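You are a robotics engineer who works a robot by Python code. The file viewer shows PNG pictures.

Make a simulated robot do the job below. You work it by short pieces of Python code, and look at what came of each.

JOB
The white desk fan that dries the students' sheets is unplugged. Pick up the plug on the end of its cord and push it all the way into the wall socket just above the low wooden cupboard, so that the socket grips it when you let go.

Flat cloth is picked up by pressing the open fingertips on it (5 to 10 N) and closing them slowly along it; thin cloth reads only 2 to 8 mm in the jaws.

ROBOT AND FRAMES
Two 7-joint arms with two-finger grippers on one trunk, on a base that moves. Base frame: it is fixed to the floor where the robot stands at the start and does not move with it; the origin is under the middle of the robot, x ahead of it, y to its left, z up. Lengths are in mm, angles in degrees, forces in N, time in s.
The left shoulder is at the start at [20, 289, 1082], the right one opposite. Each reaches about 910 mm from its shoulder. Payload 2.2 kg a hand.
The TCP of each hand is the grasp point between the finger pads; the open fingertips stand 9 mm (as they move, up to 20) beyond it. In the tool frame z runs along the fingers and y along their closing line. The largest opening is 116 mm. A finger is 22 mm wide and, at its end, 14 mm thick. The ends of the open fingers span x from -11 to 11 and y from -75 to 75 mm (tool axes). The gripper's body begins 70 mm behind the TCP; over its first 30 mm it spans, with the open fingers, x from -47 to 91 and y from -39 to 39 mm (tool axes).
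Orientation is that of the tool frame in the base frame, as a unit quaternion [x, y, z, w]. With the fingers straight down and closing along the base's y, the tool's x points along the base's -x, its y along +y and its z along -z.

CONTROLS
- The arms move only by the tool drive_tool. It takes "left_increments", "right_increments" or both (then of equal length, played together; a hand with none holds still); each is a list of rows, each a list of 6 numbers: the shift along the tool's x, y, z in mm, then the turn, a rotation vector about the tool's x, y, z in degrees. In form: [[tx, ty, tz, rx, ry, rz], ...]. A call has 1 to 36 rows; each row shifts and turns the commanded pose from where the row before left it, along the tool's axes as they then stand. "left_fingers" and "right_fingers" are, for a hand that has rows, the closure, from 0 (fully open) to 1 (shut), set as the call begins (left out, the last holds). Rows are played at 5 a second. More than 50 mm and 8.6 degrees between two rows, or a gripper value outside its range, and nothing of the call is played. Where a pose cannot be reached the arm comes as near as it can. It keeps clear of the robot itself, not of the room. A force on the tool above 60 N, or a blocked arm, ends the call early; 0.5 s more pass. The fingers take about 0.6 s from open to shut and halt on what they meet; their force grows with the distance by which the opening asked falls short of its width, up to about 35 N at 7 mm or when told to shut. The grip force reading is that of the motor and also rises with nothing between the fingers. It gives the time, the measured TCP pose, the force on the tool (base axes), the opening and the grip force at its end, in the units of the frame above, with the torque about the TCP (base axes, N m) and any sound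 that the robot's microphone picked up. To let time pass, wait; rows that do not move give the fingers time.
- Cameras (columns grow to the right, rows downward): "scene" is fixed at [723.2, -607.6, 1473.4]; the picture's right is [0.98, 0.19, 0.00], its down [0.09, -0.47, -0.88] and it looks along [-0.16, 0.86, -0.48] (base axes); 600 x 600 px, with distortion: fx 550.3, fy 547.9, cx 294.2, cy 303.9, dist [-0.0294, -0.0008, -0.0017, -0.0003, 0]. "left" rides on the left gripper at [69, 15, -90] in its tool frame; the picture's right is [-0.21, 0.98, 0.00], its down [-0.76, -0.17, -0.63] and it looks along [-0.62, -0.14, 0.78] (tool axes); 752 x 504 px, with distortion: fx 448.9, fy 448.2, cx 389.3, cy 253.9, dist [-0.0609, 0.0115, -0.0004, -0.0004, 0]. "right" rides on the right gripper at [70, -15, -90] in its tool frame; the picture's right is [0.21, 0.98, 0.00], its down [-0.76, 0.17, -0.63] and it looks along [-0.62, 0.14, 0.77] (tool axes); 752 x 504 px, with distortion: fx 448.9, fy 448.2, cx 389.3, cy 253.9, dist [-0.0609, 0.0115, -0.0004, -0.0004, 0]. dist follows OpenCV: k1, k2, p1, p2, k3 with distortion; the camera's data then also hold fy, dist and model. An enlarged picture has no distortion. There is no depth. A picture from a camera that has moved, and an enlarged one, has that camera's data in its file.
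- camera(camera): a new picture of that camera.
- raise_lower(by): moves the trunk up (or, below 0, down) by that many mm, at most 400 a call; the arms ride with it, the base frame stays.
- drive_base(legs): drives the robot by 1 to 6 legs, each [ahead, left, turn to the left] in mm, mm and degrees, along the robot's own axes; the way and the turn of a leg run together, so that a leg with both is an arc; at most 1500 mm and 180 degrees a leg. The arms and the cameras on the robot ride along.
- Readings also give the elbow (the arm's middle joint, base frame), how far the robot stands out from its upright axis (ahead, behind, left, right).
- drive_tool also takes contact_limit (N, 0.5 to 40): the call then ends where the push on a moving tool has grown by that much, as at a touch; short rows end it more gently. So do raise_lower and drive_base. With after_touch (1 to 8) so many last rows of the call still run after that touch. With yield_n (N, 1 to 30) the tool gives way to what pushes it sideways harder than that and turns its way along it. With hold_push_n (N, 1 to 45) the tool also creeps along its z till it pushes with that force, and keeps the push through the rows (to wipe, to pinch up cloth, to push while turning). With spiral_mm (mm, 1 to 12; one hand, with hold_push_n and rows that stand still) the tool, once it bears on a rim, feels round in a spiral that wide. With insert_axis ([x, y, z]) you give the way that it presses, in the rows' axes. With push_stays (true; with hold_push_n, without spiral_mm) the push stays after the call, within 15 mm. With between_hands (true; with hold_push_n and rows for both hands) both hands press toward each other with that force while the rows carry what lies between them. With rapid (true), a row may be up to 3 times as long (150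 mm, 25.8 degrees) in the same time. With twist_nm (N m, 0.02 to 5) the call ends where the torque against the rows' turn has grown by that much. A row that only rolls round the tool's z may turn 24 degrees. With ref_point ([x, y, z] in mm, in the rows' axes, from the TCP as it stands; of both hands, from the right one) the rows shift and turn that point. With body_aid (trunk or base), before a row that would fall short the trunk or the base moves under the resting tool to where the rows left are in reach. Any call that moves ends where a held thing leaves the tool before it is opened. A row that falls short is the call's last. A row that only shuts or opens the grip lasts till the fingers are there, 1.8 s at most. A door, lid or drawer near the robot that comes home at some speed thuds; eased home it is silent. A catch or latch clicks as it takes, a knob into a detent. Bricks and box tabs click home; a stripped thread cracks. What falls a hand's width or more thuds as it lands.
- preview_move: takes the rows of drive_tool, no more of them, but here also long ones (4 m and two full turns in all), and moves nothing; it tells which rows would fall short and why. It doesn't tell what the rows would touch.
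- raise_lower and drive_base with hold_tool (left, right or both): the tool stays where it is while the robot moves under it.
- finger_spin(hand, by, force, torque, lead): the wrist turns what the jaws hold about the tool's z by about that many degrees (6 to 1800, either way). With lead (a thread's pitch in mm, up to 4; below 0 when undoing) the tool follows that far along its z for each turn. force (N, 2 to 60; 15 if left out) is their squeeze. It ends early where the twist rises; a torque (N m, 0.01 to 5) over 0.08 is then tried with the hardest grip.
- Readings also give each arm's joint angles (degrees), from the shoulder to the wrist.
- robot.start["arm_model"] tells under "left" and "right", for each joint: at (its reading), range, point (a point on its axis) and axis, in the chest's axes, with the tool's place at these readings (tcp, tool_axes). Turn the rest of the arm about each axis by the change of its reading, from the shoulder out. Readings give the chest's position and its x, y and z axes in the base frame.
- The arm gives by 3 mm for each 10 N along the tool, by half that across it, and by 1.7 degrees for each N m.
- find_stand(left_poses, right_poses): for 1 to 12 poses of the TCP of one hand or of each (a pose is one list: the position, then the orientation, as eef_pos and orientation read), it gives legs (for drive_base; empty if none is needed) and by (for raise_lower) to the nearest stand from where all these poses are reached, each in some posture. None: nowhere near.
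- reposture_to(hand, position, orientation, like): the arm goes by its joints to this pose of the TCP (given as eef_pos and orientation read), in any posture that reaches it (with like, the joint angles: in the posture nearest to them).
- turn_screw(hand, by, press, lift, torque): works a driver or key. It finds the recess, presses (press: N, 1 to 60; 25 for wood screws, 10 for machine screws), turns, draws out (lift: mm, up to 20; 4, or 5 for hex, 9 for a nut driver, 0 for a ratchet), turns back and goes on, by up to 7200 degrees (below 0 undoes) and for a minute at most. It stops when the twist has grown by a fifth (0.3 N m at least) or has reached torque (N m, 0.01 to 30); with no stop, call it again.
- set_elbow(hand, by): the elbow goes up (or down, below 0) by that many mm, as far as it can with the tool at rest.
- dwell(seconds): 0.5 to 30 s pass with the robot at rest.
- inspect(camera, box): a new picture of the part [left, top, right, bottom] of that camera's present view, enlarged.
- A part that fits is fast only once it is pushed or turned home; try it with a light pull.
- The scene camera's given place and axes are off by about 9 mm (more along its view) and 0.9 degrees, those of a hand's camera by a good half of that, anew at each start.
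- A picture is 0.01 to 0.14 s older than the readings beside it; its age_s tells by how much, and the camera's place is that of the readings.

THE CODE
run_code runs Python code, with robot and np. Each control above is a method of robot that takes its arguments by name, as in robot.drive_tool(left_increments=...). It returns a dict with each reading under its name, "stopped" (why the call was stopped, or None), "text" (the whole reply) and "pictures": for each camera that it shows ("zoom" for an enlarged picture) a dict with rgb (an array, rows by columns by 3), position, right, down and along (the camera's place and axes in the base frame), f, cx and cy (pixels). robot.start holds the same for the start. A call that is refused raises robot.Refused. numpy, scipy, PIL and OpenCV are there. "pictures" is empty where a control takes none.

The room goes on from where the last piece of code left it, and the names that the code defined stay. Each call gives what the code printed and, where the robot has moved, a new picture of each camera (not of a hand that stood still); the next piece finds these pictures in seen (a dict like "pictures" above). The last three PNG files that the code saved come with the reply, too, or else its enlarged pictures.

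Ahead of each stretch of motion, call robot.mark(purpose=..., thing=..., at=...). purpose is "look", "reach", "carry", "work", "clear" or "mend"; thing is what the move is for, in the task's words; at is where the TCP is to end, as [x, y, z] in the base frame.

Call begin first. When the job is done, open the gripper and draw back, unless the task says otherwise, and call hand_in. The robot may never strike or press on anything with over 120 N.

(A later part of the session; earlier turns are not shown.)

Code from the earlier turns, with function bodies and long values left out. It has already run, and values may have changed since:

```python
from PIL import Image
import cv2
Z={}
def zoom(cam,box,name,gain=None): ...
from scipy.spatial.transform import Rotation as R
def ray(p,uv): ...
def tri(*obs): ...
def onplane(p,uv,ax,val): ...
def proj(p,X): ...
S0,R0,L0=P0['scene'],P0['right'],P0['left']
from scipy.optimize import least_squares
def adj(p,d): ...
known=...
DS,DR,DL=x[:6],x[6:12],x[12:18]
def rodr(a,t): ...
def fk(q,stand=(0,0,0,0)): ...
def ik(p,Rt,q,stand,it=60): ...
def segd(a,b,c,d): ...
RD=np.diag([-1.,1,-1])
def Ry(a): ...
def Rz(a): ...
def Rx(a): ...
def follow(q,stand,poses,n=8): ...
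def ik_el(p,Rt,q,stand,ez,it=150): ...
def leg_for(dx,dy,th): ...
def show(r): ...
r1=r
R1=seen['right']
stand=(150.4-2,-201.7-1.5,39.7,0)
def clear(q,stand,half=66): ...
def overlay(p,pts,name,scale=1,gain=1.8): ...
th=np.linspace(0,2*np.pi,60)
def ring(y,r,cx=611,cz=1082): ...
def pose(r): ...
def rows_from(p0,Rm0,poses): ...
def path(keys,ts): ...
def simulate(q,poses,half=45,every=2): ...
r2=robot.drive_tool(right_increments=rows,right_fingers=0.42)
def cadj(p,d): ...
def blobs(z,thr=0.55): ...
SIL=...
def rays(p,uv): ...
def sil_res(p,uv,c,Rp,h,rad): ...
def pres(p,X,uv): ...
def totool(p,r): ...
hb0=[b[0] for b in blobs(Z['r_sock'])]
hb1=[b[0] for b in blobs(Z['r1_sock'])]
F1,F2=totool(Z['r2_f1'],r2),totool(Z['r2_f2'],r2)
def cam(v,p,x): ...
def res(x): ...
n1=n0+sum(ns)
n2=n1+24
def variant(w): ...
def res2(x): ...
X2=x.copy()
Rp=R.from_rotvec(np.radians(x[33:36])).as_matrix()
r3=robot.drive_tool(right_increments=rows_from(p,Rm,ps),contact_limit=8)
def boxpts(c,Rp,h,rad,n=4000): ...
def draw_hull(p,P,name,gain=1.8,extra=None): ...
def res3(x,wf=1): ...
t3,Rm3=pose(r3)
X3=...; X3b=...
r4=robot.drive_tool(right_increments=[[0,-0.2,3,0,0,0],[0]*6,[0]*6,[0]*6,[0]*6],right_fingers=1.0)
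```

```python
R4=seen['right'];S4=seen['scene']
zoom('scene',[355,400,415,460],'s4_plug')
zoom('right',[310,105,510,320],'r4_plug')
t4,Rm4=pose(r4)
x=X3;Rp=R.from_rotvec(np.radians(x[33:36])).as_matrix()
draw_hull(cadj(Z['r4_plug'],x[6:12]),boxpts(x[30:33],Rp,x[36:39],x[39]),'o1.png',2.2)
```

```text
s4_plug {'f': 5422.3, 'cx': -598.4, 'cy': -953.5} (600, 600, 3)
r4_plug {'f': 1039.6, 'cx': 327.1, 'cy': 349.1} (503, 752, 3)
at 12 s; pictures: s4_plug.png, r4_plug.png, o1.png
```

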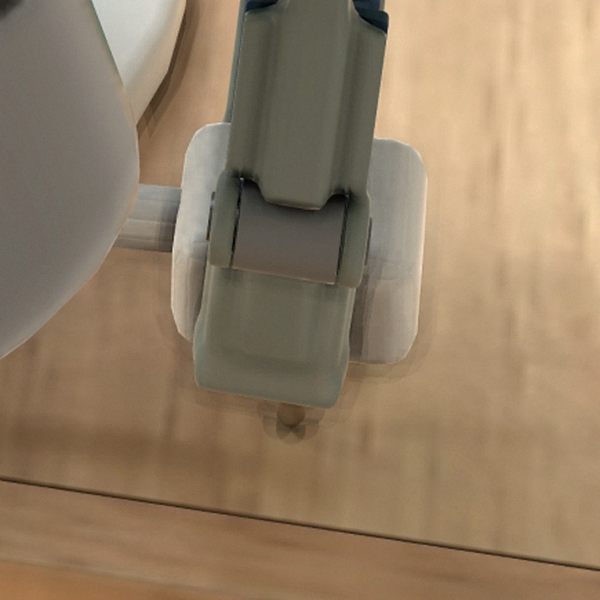

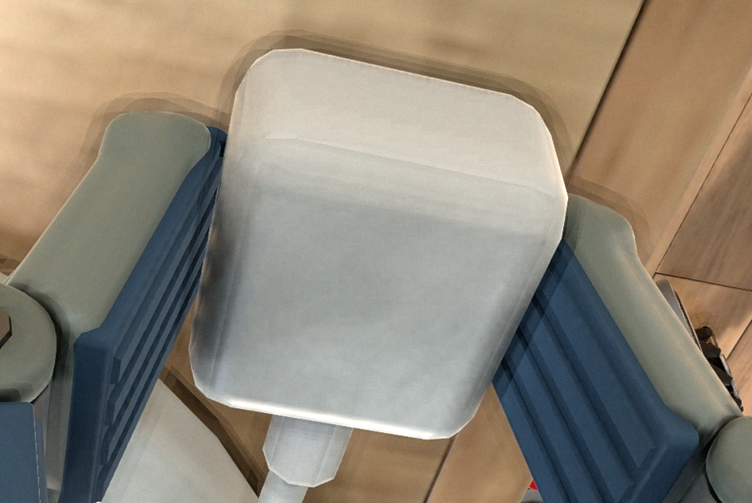

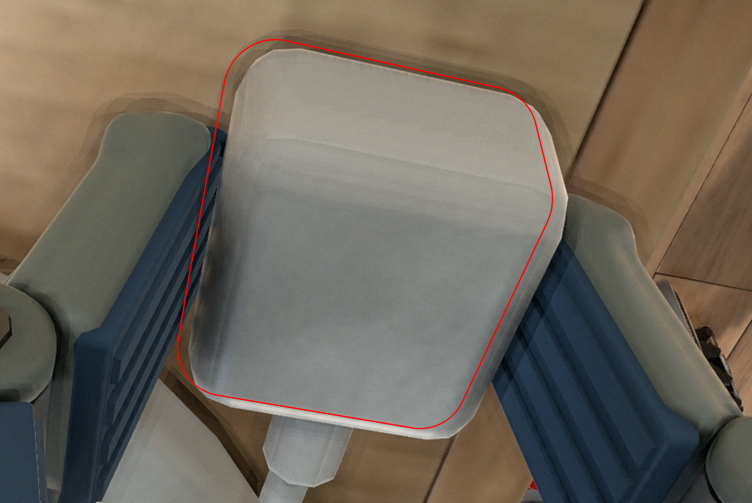

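```python
SIL['r4_plug']=[(274,49),(302,49),(400,70),(513,94),(535,107),(550,127),(567,196),(562,236),(516,330),(474,415),(456,436),(431,439),(236,406),(211,398),(197,385),(190,351),(212,215),(234,94),(251,62)]
H=X3[36:39];RAD=X3[39]
def inhand(z,sil,r,cal,prior,relief=None,sg=(1,1,1,1,1.5,1)):
    p=cadj(totool(z,r),cal)
    def f(y):
        Rq=R.from_rotvec(np.radians(y[3:])).as_matrix()@np.diag([1.,-1,-1])
        rr=list(sil_res(p,sil,y[:3],Rq,H,RAD)/.25)+list((y-prior)/np.array(sg))
        if relief is not None: rr+=list(pres(p,y[:3]+Rq@[-33.9,0,2.1],relief)/.8)
        return np.array(rr)
    s=least_squares(f,prior);return s.x,s.cost,np.sqrt(np.diag(np.linalg.inv(s.jac.T@s.jac)))
pri=np.r_[Rm4.T@(X3[30:33]-t4),np.degrees(R.from_matrix(Rm4.T@Rp@np.diag([1.,-1,-1])).as_rotvec())]
print(pri)
for cal in(X3[6:12],X3b[6:12]):
    print(inhand(Z['r4_plug'],SIL['r4_plug'],r4,cal,pri,sg=(2,2,2,3,3,3)))
IH,_,_=inhand(Z['r4_plug'],SIL['r4_plug'],r4,X3[6:12],pri,sg=(2,2,2,.5,.7,.5));print(IH)
pp=cadj(totool(Z['r4_plug'],r4),X3[6:12])
print('pad tip',onplane(pp,(222,133),1,-18),'pad base',onplane(pp,(108,338),1,-18),onplane(pp,(672,428),1,18))
```

```text
[ 0.8  -0.5   8.65 -0.02  4.93  0.09]
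(array([ 1.06,  0.93,  6.75, -0.58,  5.17, -0.42]), np.float64(2.0035723845415325), array([0.2 , 0.12, 0.38, 0.87, 1.27, 0.53]))
(array([ 1.53,  1.84,  6.41, -0.58,  5.12, -0.23]), np.float64(2.662087688164711), array([0.2 , 0.12, 0.38, 0.87, 1.27, 0.53]))
[ 1.03  0.95  6.83 -0.11  4.89 -0.12]
pad tip [ 25.1 -18.  -16.6] pad base [  77.1  -18.  -107.3] [ 19.7  18.  -37.4]
at 12 s; pictures: none, as the robot has not moved
```

```python
OB=[('motor',np.array([617,112,1079.]),np.array([617,195,1079.]),52),('col',np.array([617,180,850.]),np.array([617,180,1040.]),26)]
def clear(q,stand,half=30):
    t,Rm,pts,axs=fk(q,stand);sh=np.array([4.,0,-3]);t=t+sh;W=pts[5]+sh;E=pts[3]+sh
    parts=[('fore',E,W,45),('wrist',W-axs[5]*12,W+axs[5]*12,48),('hand',W,t-Rm[:,2]*85,44),('cam',t+Rm@[30,-10,-100],t+Rm@[68,-15,-95],25)]
    out={}
    for n,a,b,r in parts:
        c=min(segd(a,b,c,d)-r-r2 for _,c,d,r2 in OB)
        out[n]=round(min(c,872-max(a[0],b[0])-r))
    return out
YAW=-1.7
Rq=R.from_rotvec(np.radians(IH[3:])).as_matrix()@np.diag([1.,-1,-1])
Rins=Rz(YAW)@Ry(-90)@Rq.T
print(Rins)
SOCK=(X3[45:48]+X3[48:51])/2;nrm=Rz(YAW)@[1,0,0];lat=Rz(YAW)@[0,1,0]
plook=SOCK-nrm*52-lat*14-[0,0,12]-Rins@IH[:3];print(SOCK,plook)
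B=Rz(180)@RD
keys=[(t4,Rm4),((752,72,884),Rz(0)@Ry(-1)@B),((772,40,898),Rz(8)@Ry(-20)@B),((795,25,908),Rz(14)@Ry(-50)@B),((811,40,917),Rz(8)@Ry(-79)@B),(plook,Rins)]
ts=[0,3,7,12,17,21]
ps=path(keys,ts);rows=rows_from(t4,Rm4,ps)
print([round(float(np.linalg.norm(x[3:])),1) for x in rows])
pfin=SOCK-nrm*44-Rins@IH[:3]
q=simulate(np.array(r4['right_joint angles']),ps+[(pfin,Rins),(pfin+nrm*32,Rins)],every=1)
print(robot.preview_move(right_increments=rows)['text'])
```

```text
[[ 0.09 -0.03  1.  ]
 [-0.   -1.   -0.03]
 [ 1.   -0.   -0.09]]
[874.66  82.97 931.67] [815.41  71.67 919.23]
[1.0, 1.0, 1.0, 5.2, 5.2, 5.2, 5.2, 6.1, 6.1, 6.1, 6.1, 6.1, 5.9, 5.9, 5.9, 5.9, 5.9, 2.8, 2.8, 2.8, 2.8]
0 [746.  82. 870.] [ 106.   13.   56.   61.  -60.  -73. -101.] [ 656. -231. 1163.] {'fore': 41, 'wrist': 26, 'hand': 42, 'cam': 28}
1 [749.  78. 878.] [ 107.   14.   56.   63.  -60.  -73. -101.] [ 657. -236. 1170.] {'fore': 42, 'wrist': 27, 'hand': 43, 'cam': 26}
2 [752.  72. 884.] [ 108.   15.   55.   64.  -61.  -73. -101.] [ 659. -242. 1176.] {'fore': 45, 'wrist': 30, 'hand': 45, 'cam': 25}
3 [756.  65. 888.] [111.  16.  53.  69. -65. -70. -99.] [ 659. -252. 1190.] {'fore': 36, 'wrist': 21, 'hand': 37, 'cam': 29}
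4 [761.  55. 892.] [113.  17.  51.  74. -69. -67. -97.] [ 659. -262. 1204.] {'fore': 30, 'wrist': 16, 'hand': 31, 'cam': 33}
5 [767.  46. 895.] [115.  18.  49.  79. -74. -64. -94.] [ 658. -271. 1216.] {'fore': 27, 'wrist': 15, 'hand': 28, 'cam': 37}
6 [772.  40. 898.] [118.  18.  47.  83. -79. -61. -91.] [ 656. -276. 1227.] {'fore': 24, 'wrist': 14, 'hand': 25, 'cam': 42}
7 [777.  36. 900.] [120.  18.  44.  88. -85. -58. -85.] [ 651. -279. 1239.] {'fore': 21, 'wrist': 14, 'hand': 22, 'cam': 49}
8 [782.  32. 902.] [122.  17.  41.  92. -93. -56. -79.] [ 645. -279. 1250.] {'fore': 21, 'wrist': 18, 'hand': 22, 'cam': 57}
9 [786.  28. 904.] [ 124.   16.   38.   95. -101.  -55.  -71.] [ 639. -276. 1258.] {'fore': 25, 'wrist': 19, 'hand': 26, 'cam': 64}
10 [791.  26. 906.] [ 125.   15.   35.   98. -109.  -55.  -64.] [ 634. -272. 1264.] {'fore': 30, 'wrist': 22, 'hand': 31, 'cam': 72}
11 [795.  25. 908.] [ 125.   13.   33.  101. -117.  -56.  -57.] [ 629. -266. 1265.] {'fore': 38, 'wrist': 26, 'hand': 39, 'cam': 80}
12 [799.  26. 910.] [ 124.   11.   32.  101. -123.  -60.  -50.] [ 624. -253. 1262.] {'fore': 40, 'wrist': 26, 'hand': 41, 'cam': 87}
13 [803.  28. 912.] [ 123.    9.   31.  101. -127.  -65.  -45.] [ 619. -239. 1257.] {'fore': 43, 'wrist': 28, 'hand': 44, 'cam': 93}
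14 [806.  32. 914.] [ 121.    6.   30.  100. -130.  -69.  -41.] [ 614. -224. 1249.] {'fore': 48, 'wrist': 33, 'hand': 49, 'cam': 88}
15 [809.  36. 916.] [ 120.    4.   28.   99. -133.  -74.  -37.] [ 609. -208. 1239.] {'fore': 54, 'wrist': 40, 'hand': 55, 'cam': 84}
16 [811.  40. 917.] [ 117.    1.   27.   97. -135.  -79.  -34.] [ 603. -191. 1226.] {'fore': 59, 'wrist': 49, 'hand': 65, 'cam': 80}
17 [813.  46. 918.] [ 116.   -0.   27.   94. -132.  -81.  -35.] [ 599. -182. 1218.] {'fore': 51, 'wrist': 45, 'hand': 60, 'cam': 77}
18 [814.  53. 919.] [ 115.   -2.   27.   90. -130.  -83.  -36.] [ 594. -172. 1208.] {'fore': 43, 'wrist': 42, 'hand': 56, 'cam': 73}
19 [815.  62. 919.] [ 113.   -4.   27.   86. -128.  -85.  -37.] [ 589. -161. 1197.] {'fore': 35, 'wrist': 37, 'hand': 51, 'cam': 70}
20 [815.  72. 919.] [ 111.   -6.   28.   81. -127.  -86.  -39.] [ 583. -150. 1185.] {'fore': 27, 'wrist': 19, 'hand': 33, 'cam': 68}
21 [824.  85. 931.] [ 111.   -6.   28.   78. -126.  -85.  -42.] [ 581. -148. 1184.] {'fore': 13, 'wrist': 6, 'hand': 19, 'cam': 67}
22 [856.  84. 931.] [ 109.   -5.   27.   73. -128.  -81.  -44.] [ 590. -153. 1175.] {'fore': 18, 'wrist': 15, 'hand': 27, 'cam': 76}
every row is in reach
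at 12 s; pictures: scene
```

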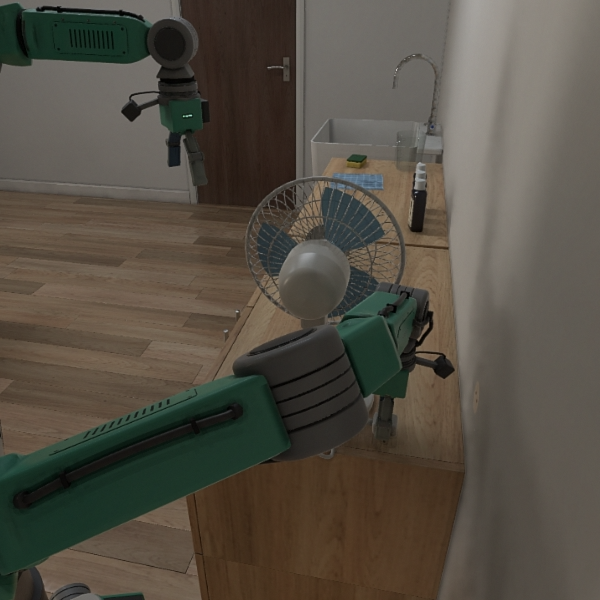

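```python
keys=[(t4,Rm4),((753,66,886),Rz(0)@Ry(0)@B),((778,22,898),Rz(9)@Ry(-19)@B),((800,12,906),Rz(16)@Ry(-50)@B),((812,36,916),Rz(8)@Ry(-79)@B),(plook,Rins)]
ps=path(keys,ts);rows=rows_from(t4,Rm4,ps)
q=np.array(r4['right_joint angles']);mins=[]
for p_,R_ in ps:
    q,e=ik(np.array(p_),R_,q,stand,20);mins.append(min(clear(q,stand).values()))
print(mins)
assert min(mins)>=18
robot.mark(purpose='carry',thing='plug',at=plook.tolist())
r5=robot.drive_tool(right_increments=rows+[[0]*6])
show(r5)
```

```text
[27, 25, 22, 25, 28, 31, 34, 34, 37, 39, 41, 45, 43, 42, 43, 46, 52, 47, 42, 37, 19]
None
  clock 17.9
  right_eef_pos [814.1, 71.4, 919.9]
  right_orientation [0.735, -0.011, 0.678, 0.009]
  right_wrist_force [-0.8, 0.0, -0.7]
  right_moment [-0.01, 0.08, 0.01]
  right_width 34.4
  right_gripper_force 34.4
  right_joint angles [109.7, -2.9, 31.9, 82.2, -130.5, -89.9, -40.5]
  right_elbow [599.9, -162.5, 1179.3]
  left_eef_pos [358.8, 300.2, 1191.9]
  robot x, y, heading [150.2, -201.4, 39.7]
  chest position [153.2, -200.8, 1082.3]
at 18 s; pictures: scene, right
```

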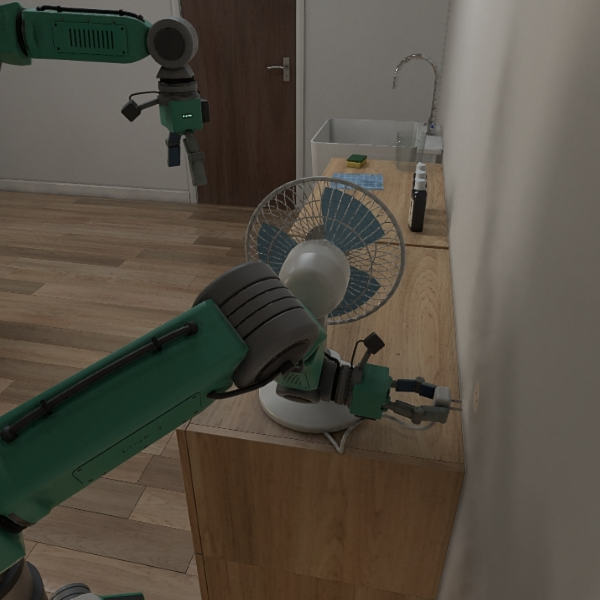

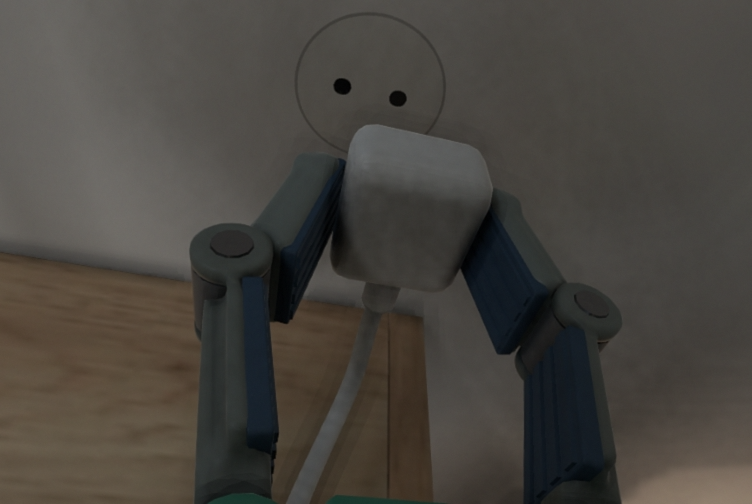

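```python
R5=seen['right'];S5=seen['scene']
zoom('right',[310,105,510,320],'r5_plug')
zoom('right',[285,5,455,160],'r5_sock')
zoom('scene',[405,350,505,450],'s5_plug')
print(blobs(Z['r5_sock'],.45))
print(proj(cadj(Z['r5_sock'],X3[6:12]),[X3[48:51],X3[45:48]]))
```

```text
r5_plug {'f': 1039.6, 'cx': 327.1, 'cy': 349.1} (503, 752, 3)
r5_sock {'f': 1410.7, 'cx': 437.8, 'cy': 799.7} (503, 752, 3)
s5_plug {'f': 3248.9, 'cx': -655.2, 'cy': -274.3} (600, 600, 3)
[(array([288.69, 267.08]), np.int32(2355)), (array([464.56, 306.7 ]), np.int32(2218))]
[[294.7  229.76]
 [472.94 269.83]]
at 18 s; pictures: r5_plug.png, r5_sock.png, s5_plug.png
```

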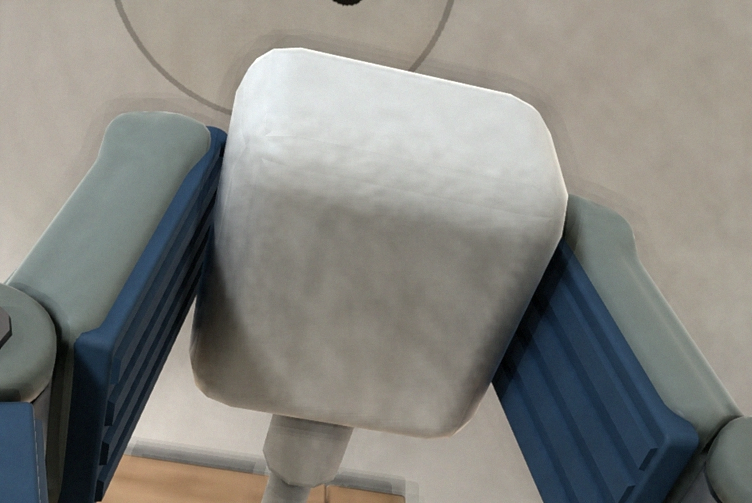

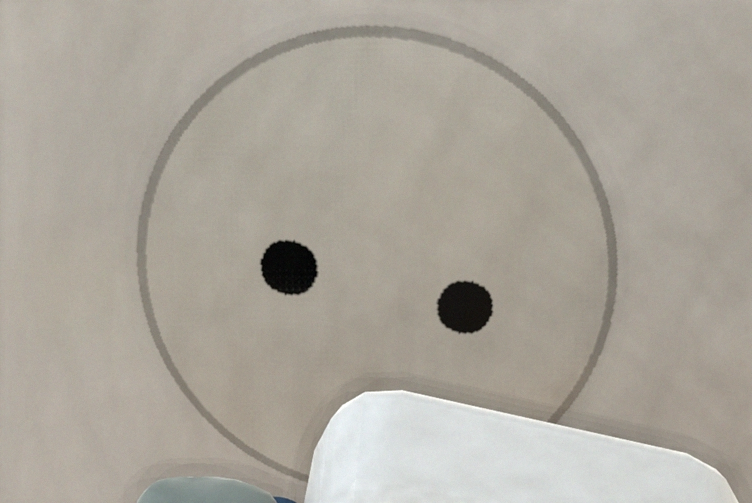

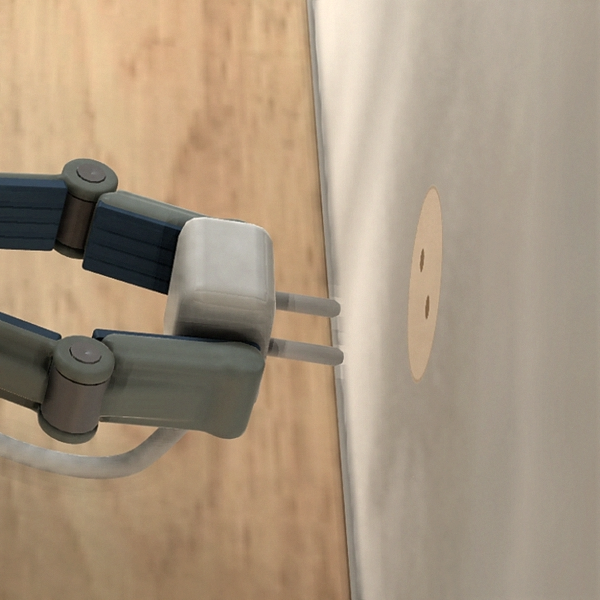

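```python
zoom('scene',[438,378,488,428],'s5_pins')
```

```text
s5_pins {'f': 6497.9, 'cx': -1703.4, 'cy': -882.7} (600, 600, 3)
at 18 s; pictures: s5_pins.png
```

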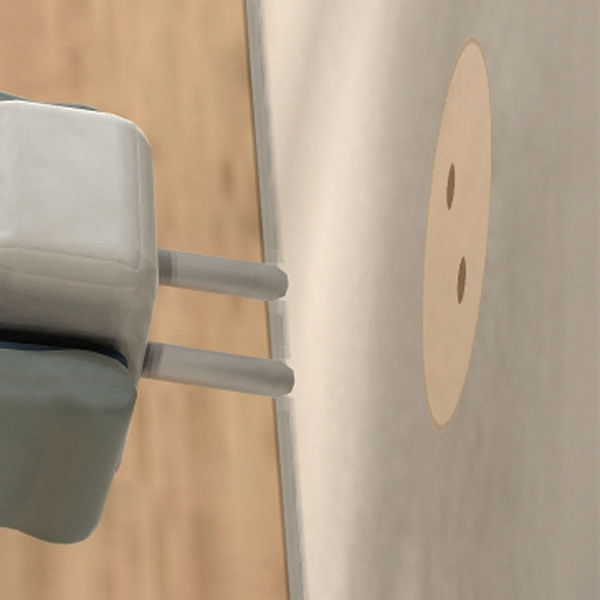

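```python
SIL['s5_plug']=[(192,218),(225,221),(253,224),(267,231),(273,245),(275,280),(170,280),(177,240),(182,225),(164,325),(271,330)]
RD_={0:robot.start,1:r1,2:r2,3:r3,4:r4,5:r5}
TC={k:pose(v) for k,v in RD_.items()}
ZT={n:(v,totool(Z[n],RD_[v])) for n,v in dict(r_plug=0,r_sock=0,r1_plug=1,r1_sock=1,r1_mid=1,r2_plug=2,r2_f1=2,r3_plug=3,r4_plug=4,r5_plug=5,r5_sock=5).items()}
for n in ('r_plug','r1_plug','r2_plug','r3_plug','r4_plug','r5_plug'):print(n,ZT[n][1]['position'],ZT[n][1]['along'].round(4))
NOM=ZT['r4_plug'][1]
FL=np.diag([1.,-1,-1])
def unpack(x):
    return dict(S=x[:6],C=x[6:12],V=x[12:48].reshape(6,6),c=x[48:51],rp=x[51:54],h=x[54:57],rad=x[57],ih=x[58:64],sock=x[64:67],yaw=x[67],L=x[68],rel=x[69:71],pad=x[71:75])
def tp(u,v):
    t,Rm=TC[v];d=u['V'][v];return t+d[:3],R.from_rotvec(np.radians(d[3:])).as_matrix()@Rm
def hc(u,n):
    v,p=ZT[n];p=cadj(p,u['C']);t,Rm=tp(u,v);q=dict(p);q['position']=t+Rm@p['position']
    for k in('right','down','along'):q[k]=Rm@p[k]
    return q
def plug_at(u,v):
    t,Rm=tp(u,v);return t+Rm@u['ih'][:3],Rm@R.from_rotvec(np.radians(u['ih'][3:])).as_matrix()@FL
def resA(x,parts=False):
    u=unpack(x);P={};sc=lambda n:adj(Z[n],u['S'])
    P['prior']=np.r_[x[:3]/6,x[3:6]/.6,x[6:9]/3.5,x[9:12]/.4,(u['V'][:,:3]/np.array([1.5,1,.8,.8,.8,.8])[:,None]).ravel(),u['V'][:,3:].ravel()/.15]
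    c=u['c'];Rp=R.from_rotvec(np.radians(u['rp'])).as_matrix();h=u['h'];rad=u['rad']
    P['sil']=np.concatenate([sil_res(sc('s_plug'),SIL['s_plug'],c,Rp,h,rad)/.3]+[sil_res(hc(u,n),SIL[n],c,Rp,h,rad)/.3 for n in('r_plug','r1_plug','r2_plug','r3_plug')])
    c4,R4_=plug_at(u,4);c5,R5_=plug_at(u,5)
    P['ih']=np.r_[sil_res(hc(u,'r4_plug'),SIL['r4_plug'],c4,R4_,h,rad)/.2,(c4-c)/.3,np.degrees(R.from_matrix(R4_@Rp.T).as_rotvec())/.5,u['ih'][1]/.3,u['ih'][3]/.4,u['ih'][5]/.4]
    P['s5']=sil_res(sc('s5_plug'),SIL['s5_plug'],c5,R5_,h,rad)/.4
    la=Rz(u['yaw'])@[0,1,0];h1=u['sock']-9.5*la;h2=u['sock']+9.5*la
    P['holes']=np.concatenate([pres(p,X,uv)/.15 for p,X,uv in[(sc('s5_pins'),h1,(461.5,280)),(sc('s5_pins'),h2,(450.7,186.5)),(hc(u,'r_sock'),h1,hb0[0]),(hc(u,'r_sock'),h2,hb0[1]),(hc(u,'r1_sock'),h1,hb1[0]),(hc(u,'r1_sock'),h2,hb1[1]),(hc(u,'r5_sock'),h1,(464.56,306.7)),(hc(u,'r5_sock'),h2,(288.69,267.08))]]+[[(u['yaw']+1.7)/.4]])
    L=u['L']
    P['pins']=np.concatenate([pres(p,X,uv)/sg for p,X,uv,sg in[(sc('s5_pins'),c5+R5_@[0,-9.5,-L],(294,379.5),.2),(sc('s5_pins'),c5+R5_@[0,9.5,-L],(288,284),.2),(sc('s5_pins'),c5+R5_@[0,-9.5,-L+17],(163,362.5),.25),(sc('s5_pins'),c5+R5_@[0,9.5,-L+15],(174,268),.25),
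        (sc('s_plug'),c+Rp@[0,-9.5,-L+1],(292,422),.6),(hc(u,'r_plug'),c+Rp@[0,-9.5,-L+1],(247,122),.6),(hc(u,'r1_plug'),c+Rp@[0,-9.5,-L+1],(332,88),.6)]])
    X=c+Rp@[u['rel'][0],0,u['rel'][1]]
    P['rel']=np.concatenate([pres(p,X,uv)/.6 for p,uv in[(sc('s_plug'),(93,213)),(hc(u,'r_plug'),(442,122)),(hc(u,'r1_plug'),(549,138)),(hc(u,'r2_plug'),(331,428)),(hc(u,'r3_plug'),(298,447))]])
    a,zt,zb,w=u['pad'];f1,f2=cadj(F1,u['C']),cadj(F2,u['C'])
    P['pad']=np.concatenate([pres(p,X,uv)/.6 for p,X,uv in[(f2,(a,w,zt),(320,70)),(f2,(-a,w,zt),(254,199)),(f2,(a,w,zb),(425,290)),(f2,(-a,w,zb),(329,435)),(f1,(a,-w,zt),(428,73)),(f1,(-a,-w,zt),(417,220)),(f1,(a,-w,zb),(346,292)),(f1,(-a,-w,zb),(337,457))]])
    P['known']=np.concatenate([pres(adj(p,u['S']),X,uv)/4 for c_,p,uv,X in known])
    return P if parts else np.concatenate(list(P.values()))
x0=np.r_[X3[:12],np.zeros(36),X3[30:40],IH,SOCK,-1.7,31.5,-33.9,2.1,10.3,13,-25,33.3]
s=least_squares(resA,x0,x_scale='jac');XA=s.x;u=unpack(XA)
print(s.cost);[print(k,v) for k,v in u.items()]
for k,v in resA(XA,True).items():print(k,round(float(np.sqrt((v**2).mean())),2),v.round(1) if k in('holes','pins','ih','s5') else '')
def relf(x):
    u=unpack(x);c5,R5_=plug_at(u,5);return np.r_[u['sock']-(c5+R5_@[0,0,-u['L']]),-R5_[:,2]*57.3,R5_[2,1]*57.3]
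J=np.array([(relf(XA+np.eye(len(XA))[i]*1e-3)-relf(XA))/1e-3 for i in range(len(XA))]).T
print('socket - pin tips, pin dir, roll',relf(XA),'\nsd',np.sqrt(np.diag(J@np.linalg.inv(s.jac.T@s.jac)@J.T)))
```

```text
r_plug [ 70.98 -14.5  -89.56] [-0.62  0.14  0.77]
r1_plug [ 70.07 -12.71 -89.48] [-0.62  0.13  0.77]
r2_plug [ 67.17 -15.4  -88.91] [-0.62  0.13  0.77]
r3_plug [ 68.34 -15.53 -89.47] [-0.62  0.14  0.78]
r4_plug [ 68.24 -15.13 -92.94] [-0.62  0.14  0.78]
r5_plug [ 68.03 -15.81 -91.36] [-0.62  0.14  0.77]
40.64821896668211
S [-2.59 -2.79 -3.78 -0.98 -0.4  -0.23]
C [-4.43 -2.57  1.86 -0.23  0.59 -0.22]
V [[-0.46  0.8   0.51  0.02 -0.07  0.09]
 [-0.07 -0.14 -0.11 -0.03  0.03  0.03]
 [ 0.9  -1.27  0.68 -0.05 -0.04 -0.  ]
 [-1.15  0.5   0.83  0.    0.    0.  ]
 [-0.48  1.07 -0.88  0.01 -0.02 -0.01]
 [ 0.82 -0.29 -0.52  0.    0.06 -0.02]]
c [745.57  86.68 849.63]
rp [-0.24 -3.24 -1.58]
h [19.89 17.95 11.85]
rad 5.852893409411944
ih [ 2.8   0.56 10.3  -0.11  4.46 -0.04]
sock [876.79  83.05 929.35]
yaw -1.6058713041052315
L 31.287771264084647
rel [-34.26   2.24]
pad [ 10.57  19.   -20.13  34.28]
prior 0.7 
sil 0.45 
ih 0.59 [-0.1 -0.2 -0.   0.3 -0.3  0.6 -0.1  0.4  0.2 -0.1  1.7  0.1 -0.6 -0.4 -0.1 -0.7  0.3  0.7  0.1  0.2 -0.5  0.4 -0.1  0.5  0.2  1.9 -0.3 -0.1]
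s5 0.46 [ 0.3 -0.5  0.1  0.8  0.6  0.8  0.2  0.2  0.4 -0.4 -0. ]
holes 0.22 [ 0.  -0.1  0.1  0.   0.2  0.  -0.1  0.4  0.1 -0.1 -0.1 -0.   0.5  0.3 -0.4  0.1  0.2]
pins 0.92 [ 1.8  0.3  1.2  0.2 -1.8 -0.9 -1.7 -0.1  0.  -0.4 -0.3  0.3  0.1 -0.2]
rel 0.51 
pad 0.52 
known 0.75 
socket - pin tips, pin dir, roll [20.12 13.76  8.14 57.27 -1.76 -0.22  0.06] 
sd [0.2  0.22 0.22 0.01 0.29 0.4  0.28]
at 18 s; pictures: none, as the robot has not moved
```

```python
Bs=[np.array([ZT[n][1][k] for k in('right','down','along')]).T for n in('r_plug','r1_plug','r2_plug','r3_plug','r4_plug','r5_plug')]
Bn=R.from_matrix(Bs).mean().as_matrix();Pn=np.array([69.6,-14.8,-90.])
print(Bn.T,[np.degrees(R.from_matrix(b@Bn.T).as_rotvec()) for b in Bs])
def nomcam(z):
    q=dict(z);q['position']=Pn.copy();q['right'],q['down'],q['along']=Bn.T;return q
def avgpose(r,z):
    t,Rm=pose(r);Bw=R.from_matrix(np.array([z[k] for k in('right','down','along')]).T).as_matrix();Rc=Bw@Bn.T
    Ra=R.from_matrix([Rm,Rc]).mean().as_matrix()
    return (t+np.array(z['position'])-Ra@Pn)/2,Ra
for v,n in enumerate(('r_plug','r1_plug','r2_plug','r3_plug','r4_plug','r5_plug')):
    TC[v]=avgpose(RD_[v],Z[n]);print(v,TC[v][0],pose(RD_[v])[0])
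for n in ZT: ZT[n]=(ZT[n][0],nomcam(Z[n]))
F1,F2=nomcam(Z['r2_f1']),nomcam(Z['r2_f2'])
s=least_squares(resA,XA,x_scale='jac');XA=s.x;u=unpack(XA)
print(s.cost);[print(k,v) for k,v in u.items()]
for k,v in resA(XA,True).items():print(k,round(float(np.sqrt((v**2).mean())),2),v.round(1) if k in('holes','pins') else '')
J=np.array([(relf(XA+np.eye(len(XA))[i]*1e-3)-relf(XA))/1e-3 for i in range(len(XA))]).T
print('socket - pin tips, pin dir, roll',relf(XA),'\nsd',np.sqrt(np.diag(J@np.linalg.inv(s.jac.T@s.jac)@J.T)))
```

```text
[[ 0.21  0.98  0.  ]
 [-0.76  0.17 -0.63]
 [-0.62  0.14  0.77]] [array([-0.03,  0.02,  0.05]), array([ 0.08, -0.03,  0.02]), array([ 0.07, -0.01,  0.13]), array([-0.02,  0.05, -0.08]), array([-0.04,  0.09, -0.08]), array([-0.06, -0.11, -0.04])]
0 [ 374.11 -142.45 1186.18] [ 374.8 -142.6 1186.4]
1 [ 529.68  -75.67 1185.64] [ 530.5  -76.3 1185.9]
2 [737.25  68.57 929.02] [738.5  68.2 929.5]
3 [743.9   86.35 864.74] [744.5  86.  865. ]
4 [743.    86.24 862.46] [743.6  86.1 861. ]
5 [813.33  71.89 919.14] [814.1  71.4 919.9]
33.393712270386644
S [-0.99 -3.16 -4.84 -0.88 -0.25 -0.22]
C [-5.87 -0.66  1.7  -0.05  0.78 -0.16]
V [[-0.49  0.91  0.36  0.01 -0.04  0.1 ]
 [-0.3   0.06 -0.03  0.01  0.05  0.05]
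 [ 0.62 -1.09 -0.04 -0.05 -0.02 -0.01]
 [-0.59  0.31  0.1   0.   -0.    0.01]
 [-0.01  0.69 -0.16  0.01 -0.02 -0.01]
 [ 0.09 -0.18  0.04  0.02  0.02 -0.01]]
c [745.41  86.98 850.23]
rp [-0.25 -3.06 -1.53]
h [19.9  17.96 11.84]
rad 5.887752759805024
ih [ 2.73 -0.04 11.98 -0.11  4.32 -0.01]
sock [876.8   83.43 929.37]
yaw -1.6091398825343124
L 31.25425612747622
rel [-34.2    2.21]
pad [ 10.71  18.48 -21.37  34.83]
prior 0.58 
sil 0.44 
ih 0.44 
s5 0.46 
holes 0.13 [-0.  -0.   0.1  0.2  0.3  0.  -0.1  0.3  0.1 -0.2 -0.1  0.   0.  -0.   0.1  0.   0.2]
pins 0.91 [ 1.7  0.2  1.2  0.2 -1.8 -1.  -1.6 -0.1 -0.  -0.4 -0.4  0.3  0.  -0.2]
rel 0.5 
pad 0.42 
known 0.78 
socket - pin tips, pin dir, roll [19.99 13.01  8.66 57.27 -1.78 -0.38  0.07] 
sd [0.2  0.23 0.22 0.01 0.29 0.4  0.28]
at 18 s; pictures: none, as the robot has not moved
```

```python
lc=robot.camera(camera='left')['pictures']['left']
Image.fromarray(np.clip(lc['rgb']*1.5,0,255).astype(np.uint8)).save('l5.png')
zoom('scene',[240,230,420,450],'s5_wrist')
# motor as rounded cylinder fitted to silhouettes
def sdf_motor(P,m):
    rr=np.hypot(P[...,0]-m[0],P[...,2]-m[1])-(m[3]-m[4]);dy=(m[2]+m[4])-P[...,1];dy=np.maximum(dy,P[...,1]-230)
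    return np.hypot(np.maximum(rr,0),np.maximum(dy,0))+np.minimum(np.maximum(rr,dy),0)-m[4]
MS=[(hc(u,'r1_mid'),None)]
def wc(p,v):
    q=cadj(nomcam(p),u['C']);t,Rm=tp(u,v);q['position']=t+Rm@q['position']
    for k in('right','down','along'):q[k]=Rm@q[k]
    return q
MS=[(wc(R1,1),[(382,375),(388,350),(410,320),(445,306),(390,405),(410,438),(445,466),(500,322),(530,355)]),(wc(R0,0),[(553,430),(558,405),(575,387),(557,460),(572,480)]),
    (adj(Z['s_fan'],u['S']),[(153,370),(162,425),(195,470),(258,488),(315,465),(350,420),(372,350),(172,305)]),(adj(L0,DL),[(178,264),(205,255),(160,398),(200,406)])]
def rm(m):
    o=[]
    for p,uvs in MS:
        for uv in uvs:
            a,d=ray(p,uv);o.append(sdf_motor(a+d*np.linspace(100,1000,1800)[:,None],m).min())
    return np.array(o)
sm=least_squares(rm,[617,1078,75,50,25],loss='soft_l1');MOT=sm.x;print(MOT,sm.fun.round(1))
def armgap(q):
    t,Rm,pts,axs=fk(q,stand);sh=np.array([4.,0,-3]);W=pts[5]+sh;E=pts[3]+sh;a=axs[5];f=(E-W)/np.linalg.norm(E-W);b=np.cross(a,f)
    cyl=np.array([W+a*k+41*(np.cos(w)*f+np.sin(w)*b) for k in(-42,0,42) for w in th])
    fore=np.array([W+f*l+a*k+b*j for l in range(30,300,10) for k in(-45,0,45) for j in(-38,0,38)])
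    return round(sdf_motor(cyl,MOT).min()),round(sdf_motor(fore,MOT).min())
q5=np.array(r5['right_joint angles']);t5,Rm5=pose(r5)
for d in([0,0,0],[14,13.5,8.5],[39,12.8,8.5]):
    q,e=ik(fk(q5,stand)[0]+d,fk(q5,stand)[1],q5,stand);print(d,q.round(),armgap(q))
```

```text
s5_wrist {'f': 1488.5, 'cx': 202.4, 'cy': 200.7} (600, 600, 3)
[ 614.79 1085.61   58.06   50.37   48.92] [ 0.6  0.5  1.3  1.2 -1.8  0.2  2.5  1.2  0.8 -2.1 -0.2  0.1 -0.6 -1.5 -1.8 -1.3  1.1  1.  -1.  -1.5  0.6  0.3 -2.9 -1.7  2.  -0.1]
[0, 0, 0] [ 110.   -3.   32.   82. -130.  -90.  -40.] (45, 31)
[14, 13.5, 8.5] [ 109.   -3.   32.   78. -130.  -88.  -43.] (34, 20)
[39, 12.8, 8.5] [ 108.   -2.   31.   74. -131.  -85.  -45.] (38, 20)
at 18 s; pictures: l5.png, s5_wrist.png
```

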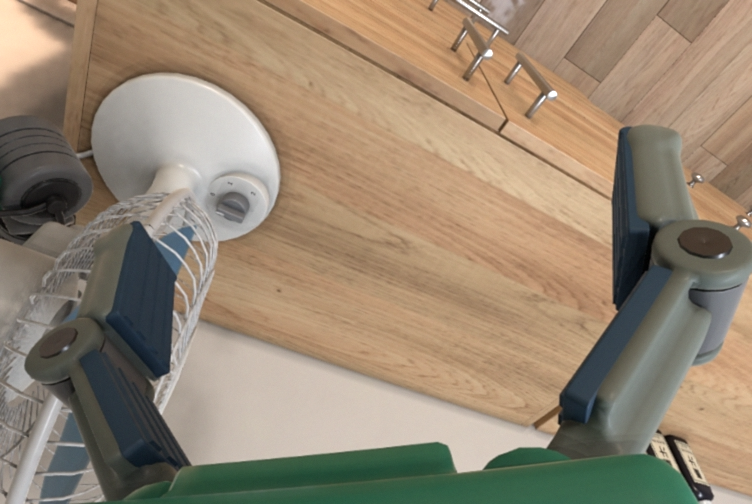

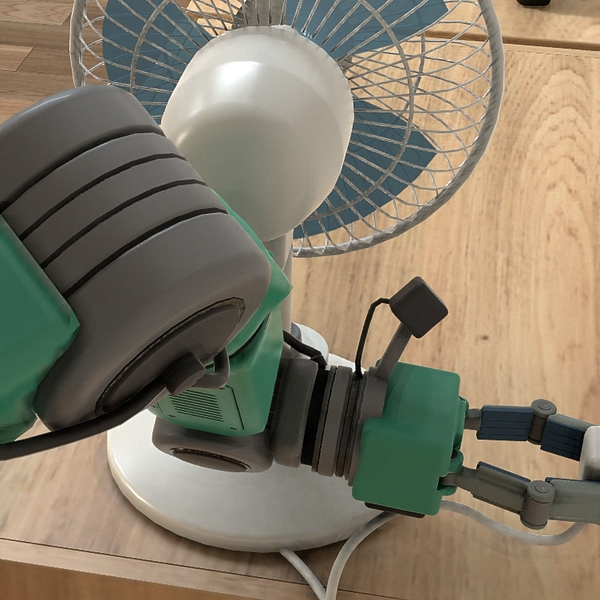

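```python
YAW=-1.65;nrm=Rz(YAW)@[1,0,0];lat=Rz(YAW)@[0,1,0]
t5,Rm5=TC[5]
d=np.array([20.0,13.3,8.5])-nrm*5
ps=path([(t5,Rm5),(t5+d*[.45,.75,.75],Rm5),(t5+d,Rm5)],[0,2,4])
robot.mark(purpose='carry',thing='plug',at=(t5+d).tolist())
r6=robot.drive_tool(right_increments=rows_from(t5,Rm5,ps)+[[0]*6,[0]*6])
show(r6);print(t5+d)
zoom('scene',[438,378,488,428],'s6_pins')
zoom('right',[310,60,510,275],'r6_plug')
```

```text
None
  clock 19.3
  right_eef_pos [828.5, 84.2, 928.5]
  right_orientation [0.735, -0.011, 0.678, 0.009]
  right_wrist_force [-0.5, -0.8, -1.2]
  right_moment [0.01, 0.11, -0.02]
  right_width 34.4
  right_gripper_force 34.1
  right_joint angles [109.4, -3.5, 31.5, 77.9, -130.0, -87.2, -43.1]
  right_elbow [597.0, -160.6, 1177.6]
  left_eef_pos [358.7, 300.2, 1192.0]
  robot x, y, heading [150.2, -201.4, 39.7]
  chest position [153.2, -200.8, 1082.3]
[828.33  85.33 927.64]
s6_pins {'f': 6497.9, 'cx': -1703.4, 'cy': -882.7} (600, 600, 3)
r6_plug {'f': 1034.6, 'cx': 327.1, 'cy': 454.4} (503, 752, 3)
at 19 s; pictures: scene, right, s6_pins.png, r6_plug.png
```

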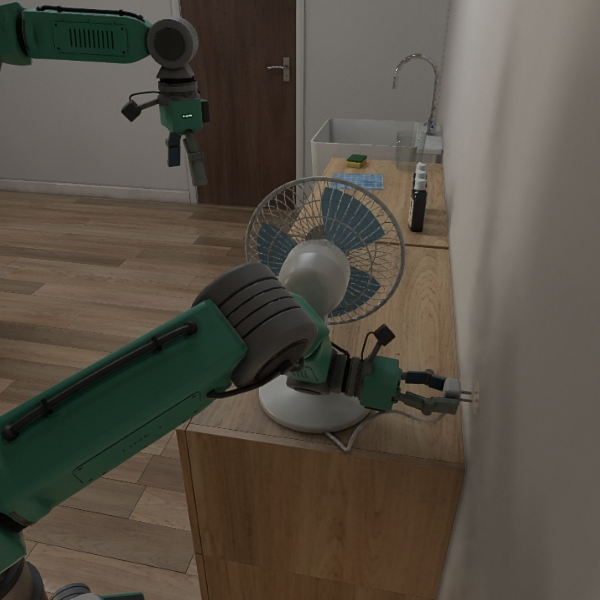

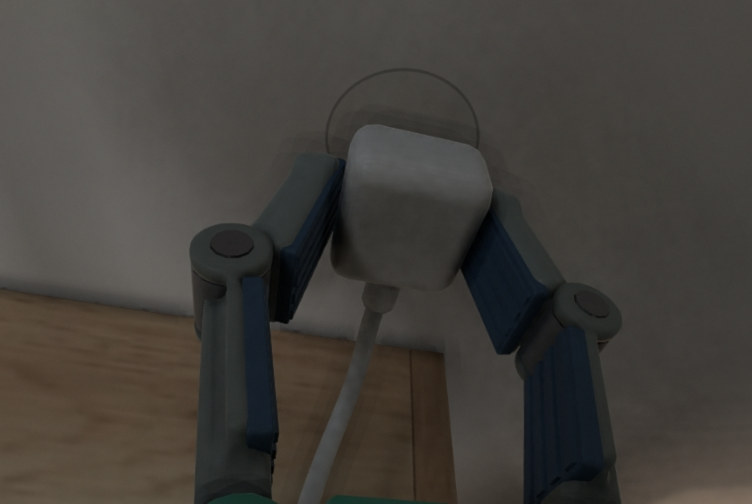

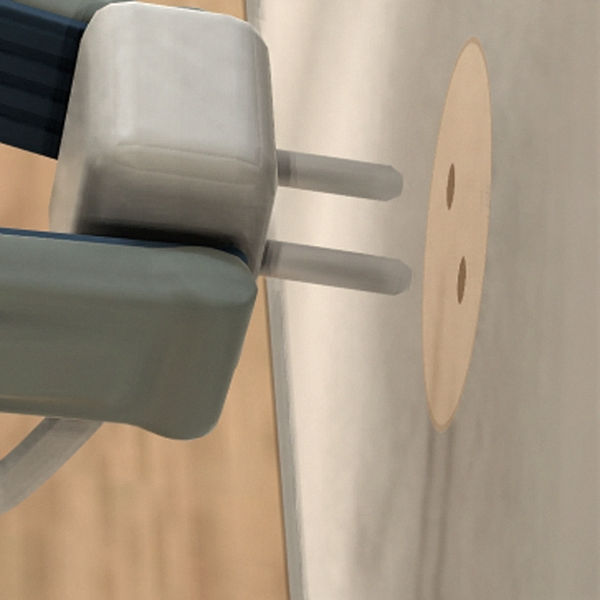

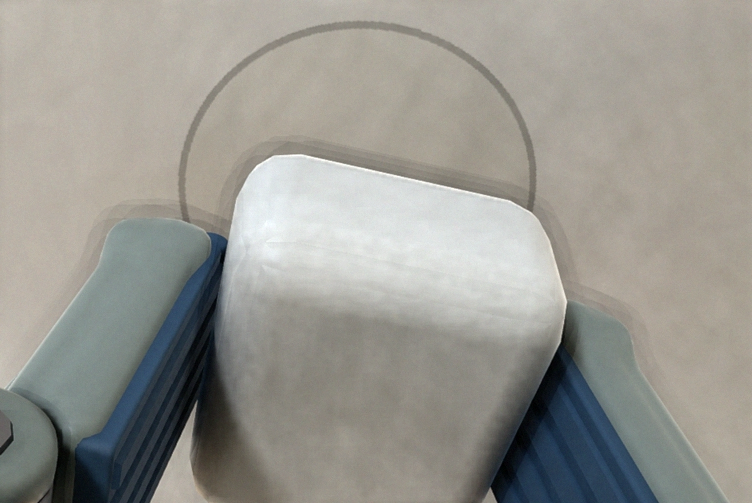

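```python
def ringpts(z,cam_,C,angs):
    g=cv2.GaussianBlur(z['rgb'].astype(float).mean(2),(0,0),1.2);out=[]
    from scipy.ndimage import map_coordinates
    for a in np.radians(angs):
        rr=np.linspace(22,30,161);P=C+rr[:,None]*(np.cos(a)*lat+np.sin(a)*np.array([0,0,1.]))
        uv=proj(cam_,P);v=map_coordinates(g,[uv[:,1],uv[:,0]],order=1);v=cv2.GaussianBlur(v[:,None],(0,0),4)[:,0];out.append(uv[np.argmin(v)])
    return np.array(out)
def onwall(cam_,uv):
    o,d=rays(cam_,uv);return o+d*(((u['sock']-o)@nrm)/(d@nrm))[:,None]
c5_=hc(u,'r5_sock');uv5=ringpts(Z['r5_sock'],c5_,u['sock'],np.arange(-20,221,10));Q=onwall(c5_,uv5)-u['sock']
f=least_squares(lambda y:np.hypot(Q@lat-y[0],Q[:,2]-y[1])-y[2],[0,0,25]);print('ring',f.x,np.abs(f.fun).max());RING=f.x
TC[6]=avgpose(r6,Z['r6_plug'])
def state(dv,v=6,z=None):
    t,Rm=TC[v];t=t+dv[:3];Rm=R.from_rotvec(np.radians(dv[3:])).as_matrix()@Rm
    p=cadj(nomcam(z or Z['r6_plug']),u['C']);p['position']=t+Rm@p['position']
    for k in('right','down','along'):p[k]=Rm@p[k]
    return p,t+Rm@u['ih'][:3],Rm@R.from_rotvec(np.radians(u['ih'][3:])).as_matrix()@FL
uv6=ringpts(Z['r6_plug'],state(np.zeros(6))[0],u['sock'],np.arange(10,161,10))
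sc=adj(Z['s6_pins'],u['S'])
def r6f(dv):
    p,c,Rp_=state(dv);Q=onwall(p,uv6)-u['sock']
    return np.r_[(np.hypot(Q@lat-RING[0],Q[:,2]-RING[1])-RING[2])/.2,pres(sc,c+Rp_@[0,-9.5,-u['L']],(411,278))/.2,pres(sc,c+Rp_@[0,9.5,-u['L']],(403,184))/.2,dv[:3]/1,dv[3:]/.12]
f=least_squares(r6f,np.zeros(6));p,c,Rp_=state(f.x);e=u['sock']-(c+Rp_@[0,0,-u['L']])
print(f.x,f.fun.round(1));print('along, left, up',e@nrm,e@lat,e[2],'dir',-Rp_[:,2]*57.3)
```

```text
ring [ 0.13  1.56 25.16] 5.007603480908674
[-1.04 -0.85 -0.08  0.   -0.19 -0.05] [-3.5 -4.6 -5.6 -6.6 -7.2 -7.9 12.  11.8 15.  -7.  -6.2 -5.3 -4.6 -3.7 -2.4 -1.6  0.9 -4.1  0.1 -3.6 -1.  -0.9 -0.1  0.  -1.5 -0.5]
along, left, up 6.1948073818177765 0.6422713061870687 -0.82090167034346 dir [57.27 -1.76 -0.17]
at 19 s; pictures: none, as the robot has not moved
```

```python
from scipy.ndimage import map_coordinates
def ringpts(z,cam_,C,angs):
    g0=z['rgb'].astype(float).mean(2);g=cv2.GaussianBlur(g0,(0,0),2.5)-cv2.GaussianBlur(g0,(0,0),7);out=[]
    for a in np.radians(angs):
        rr=np.linspace(22.5,28,111);P=C+rr[:,None]*(np.cos(a)*lat+np.sin(a)*np.array([0,0,1.]))
        uv=proj(cam_,P);v=map_coordinates(g,[uv[:,1],uv[:,0]],order=1,mode='nearest');out.append(uv[np.argmin(v)])
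    return np.array(out)
uv5=ringpts(Z['r5_sock'],c5_,u['sock'],np.r_[np.arange(-40,201,10)]);Q=onwall(c5_,uv5)-u['sock']
f=least_squares(lambda y:np.hypot(Q@lat-y[0],Q[:,2]-y[1])-y[2],[0,0,25],loss='cauchy',f_scale=.1);print('ring',f.x,f.fun.round(1));RING=f.x
uv6=ringpts(Z['r6_plug'],state(np.zeros(6))[0],u['sock'],np.arange(10,161,10));print(uv6.round().tolist())
f=least_squares(r6f,np.zeros(6),loss='soft_l1');p,c,Rp_=state(f.x);e=u['sock']-(c+Rp_@[0,0,-u['L']])
print(f.x,f.fun.round(1));print('along, left, up',e@nrm,e@lat,e[2],'dir',-Rp_[:,2]*57.3)
```

```text
ring [ 0.01 -0.06 24.85] [ 0.   0.   0.  -0.  -0.   0.   0.  -0.  -0.  -0.  -0.   0.   0.  -0.   0.   0.   0.   0.1 -0.  -0.   0.   0.  -0.   0.  -0.1]
[[189.0, 140.0], [201.0, 112.0], [220.0, 86.0], [244.0, 63.0], [273.0, 45.0], [306.0, 32.0], [341.0, 25.0], [376.0, 25.0], [411.0, 31.0], [443.0, 43.0], [471.0, 61.0], [495.0, 82.0], [513.0, 107.0], [525.0, 134.0], [532.0, 161.0], [532.0, 188.0]]
[-0.89 -0.74 -0.48  0.    0.01 -0.01] [ 0.1 -0.  -0.2 -0.1 -0.4 -0.4 -0.2 -0.4 -0.2 -0.  -0.3  0.1 -0.1  0.1  0.4 -0.   1.1 -2.4  0.3 -1.9 -0.9 -0.7 -0.5  0.   0.1 -0.1]
along, left, up 6.035048654881391 0.494385280998759 -0.27540793207697334 dir [57.27 -1.72 -0.37]
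at 19 s; pictures: none, as the robot has not moved
```

```python
t6,Rm6=TC[6]
steps=[nrm*3+lat*.6]+[nrm*3]*7
rows=[[*map(float,Rm6.T@s_),0,0,0] for s_ in steps]
robot.mark(purpose='work',thing='plug into the wall socket',at=(t6+nrm*25.5).tolist())
r7=robot.drive_tool(right_increments=rows,contact_limit=10)
show(r7);print([l for l in r7['text'].split('\n') if 'sound' in l.lower() or 'heard' in l.lower()])
zoom('scene',[438,378,488,428],'s7_pins')
```

```text
stopped in row 8 (right hand): the force on the tool changed by as much as was asked; the commanded pose now lies on the row's line, as far along as the tool got
  clock 21.4
  right_eef_pos [845.0, 84.0, 927.9]
  right_orientation [0.735, -0.011, 0.677, 0.009]
  right_wrist_force [2.2, 0.4, 1.9]
  right_moment [-0.04, 0.06, 0.02]
  right_width 34.4
  right_gripper_force 34.4
  right_joint angles [108.7, -2.7, 31.3, 75.7, -131.1, -85.7, -44.3]
  right_elbow [599.3, -161.6, 1170.5]
  left_eef_pos [359.4, 299.9, 1192.0]
  robot x, y, heading [150.3, -201.5, 39.7]
  chest position [153.5, -200.6, 1079.8]
[]
s7_pins {'f': 6497.9, 'cx': -1703.4, 'cy': -882.7} (600, 600, 3)
at 21 s; pictures: scene, right, s7_pins.png
```

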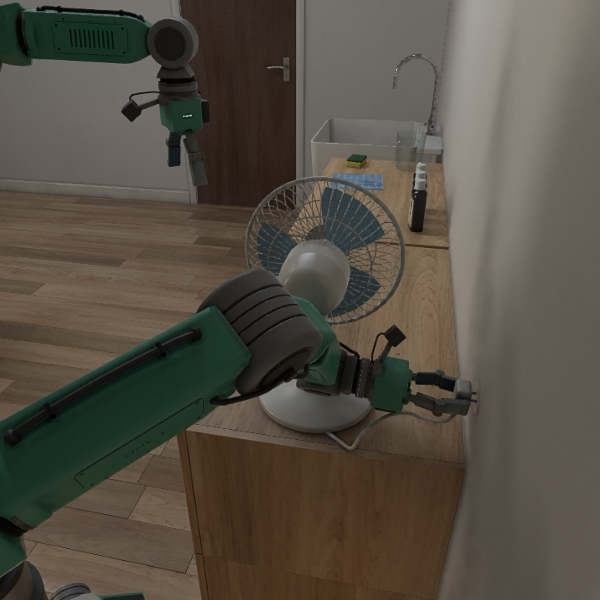

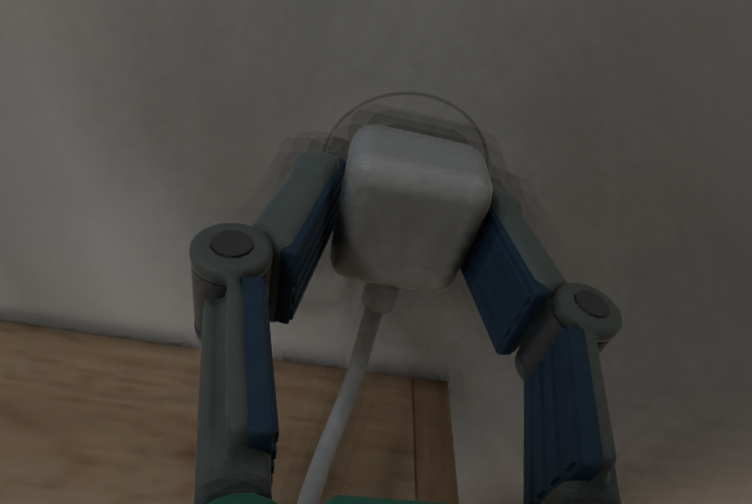

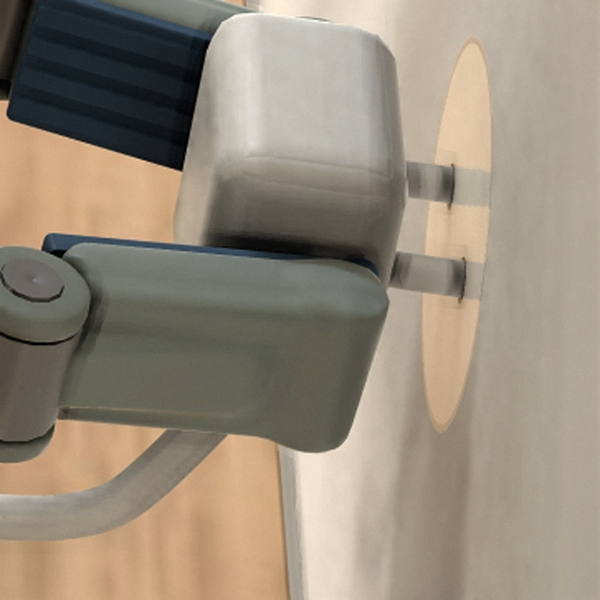

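```python
t7,Rm7=avgpose(r7,Z['s7_pins'] if False else seen['right'])
rows=[[*map(float,Rm7.T@(nrm*2.2)),0,0,0]]*10
robot.mark(purpose='work',thing='plug into the wall socket',at=(t7+nrm*9).tolist())
r8=robot.drive_tool(right_increments=rows,contact_limit=36)
print(r8['text'])
zoom('scene',[438,378,488,428],'s8_pins')
zoom('right',[310,60,510,275],'r8_plug')
```

```text
clock: 23.8
left_eef_pos: [356.1, 300.7, 1192.1]
left_orientation: [-0.34, 0.941, -0.001, 0.0]
left_wrist_force: [0.8, -0.4, 0.2]
left_moment: [0.01, 0.05, 0.01]
left_width: 114.3
left_gripper_force: 0.1
left_joint angles: [158.4, 19.5, 31.6, 84.2, -27.3, -86.4, 27.3]
left_elbow: [33.2, 210.7, 1395.6]
right_eef_pos: [854.2, 82.6, 928.4]
right_orientation: [0.735, -0.01, 0.678, 0.01]
right_wrist_force: [-21.1, -6.9, 3.2]
right_moment: [-0.03, -0.15, -0.08]
right_width: 34.4
right_gripper_force: 34.6
right_joint angles: [107.8, -2.6, 30.2, 73.4, -131.1, -83.8, -45.0]
right_elbow: [600.8, -163.0, 1166.4]
right joints allow a turn about the tool's z of: [240.0, -130.0]
trunk travel left (down, up): [-225.0, 265.0]
robot x, y, heading: [150.1, -201.5, 39.7]
stands out: [761.0, 310.0, 479.0, 348.0]
chest position: [148.1, -200.8, 1080.1]
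chest axes: [[0.7698, 0.6383, -0.0011], [-0.6383, 0.7698, -0.0035], [-0.0015, 0.0034, 1.0]]
heard: snap
s8_pins {'f': 6497.9, 'cx': -1703.4, 'cy': -882.7} (600, 600, 3)
r8_plug {'f': 1034.6, 'cx': 327.1, 'cy': 454.4} (503, 752, 3)
at 24 s; pictures: scene, right, s8_pins.png, r8_plug.png
```

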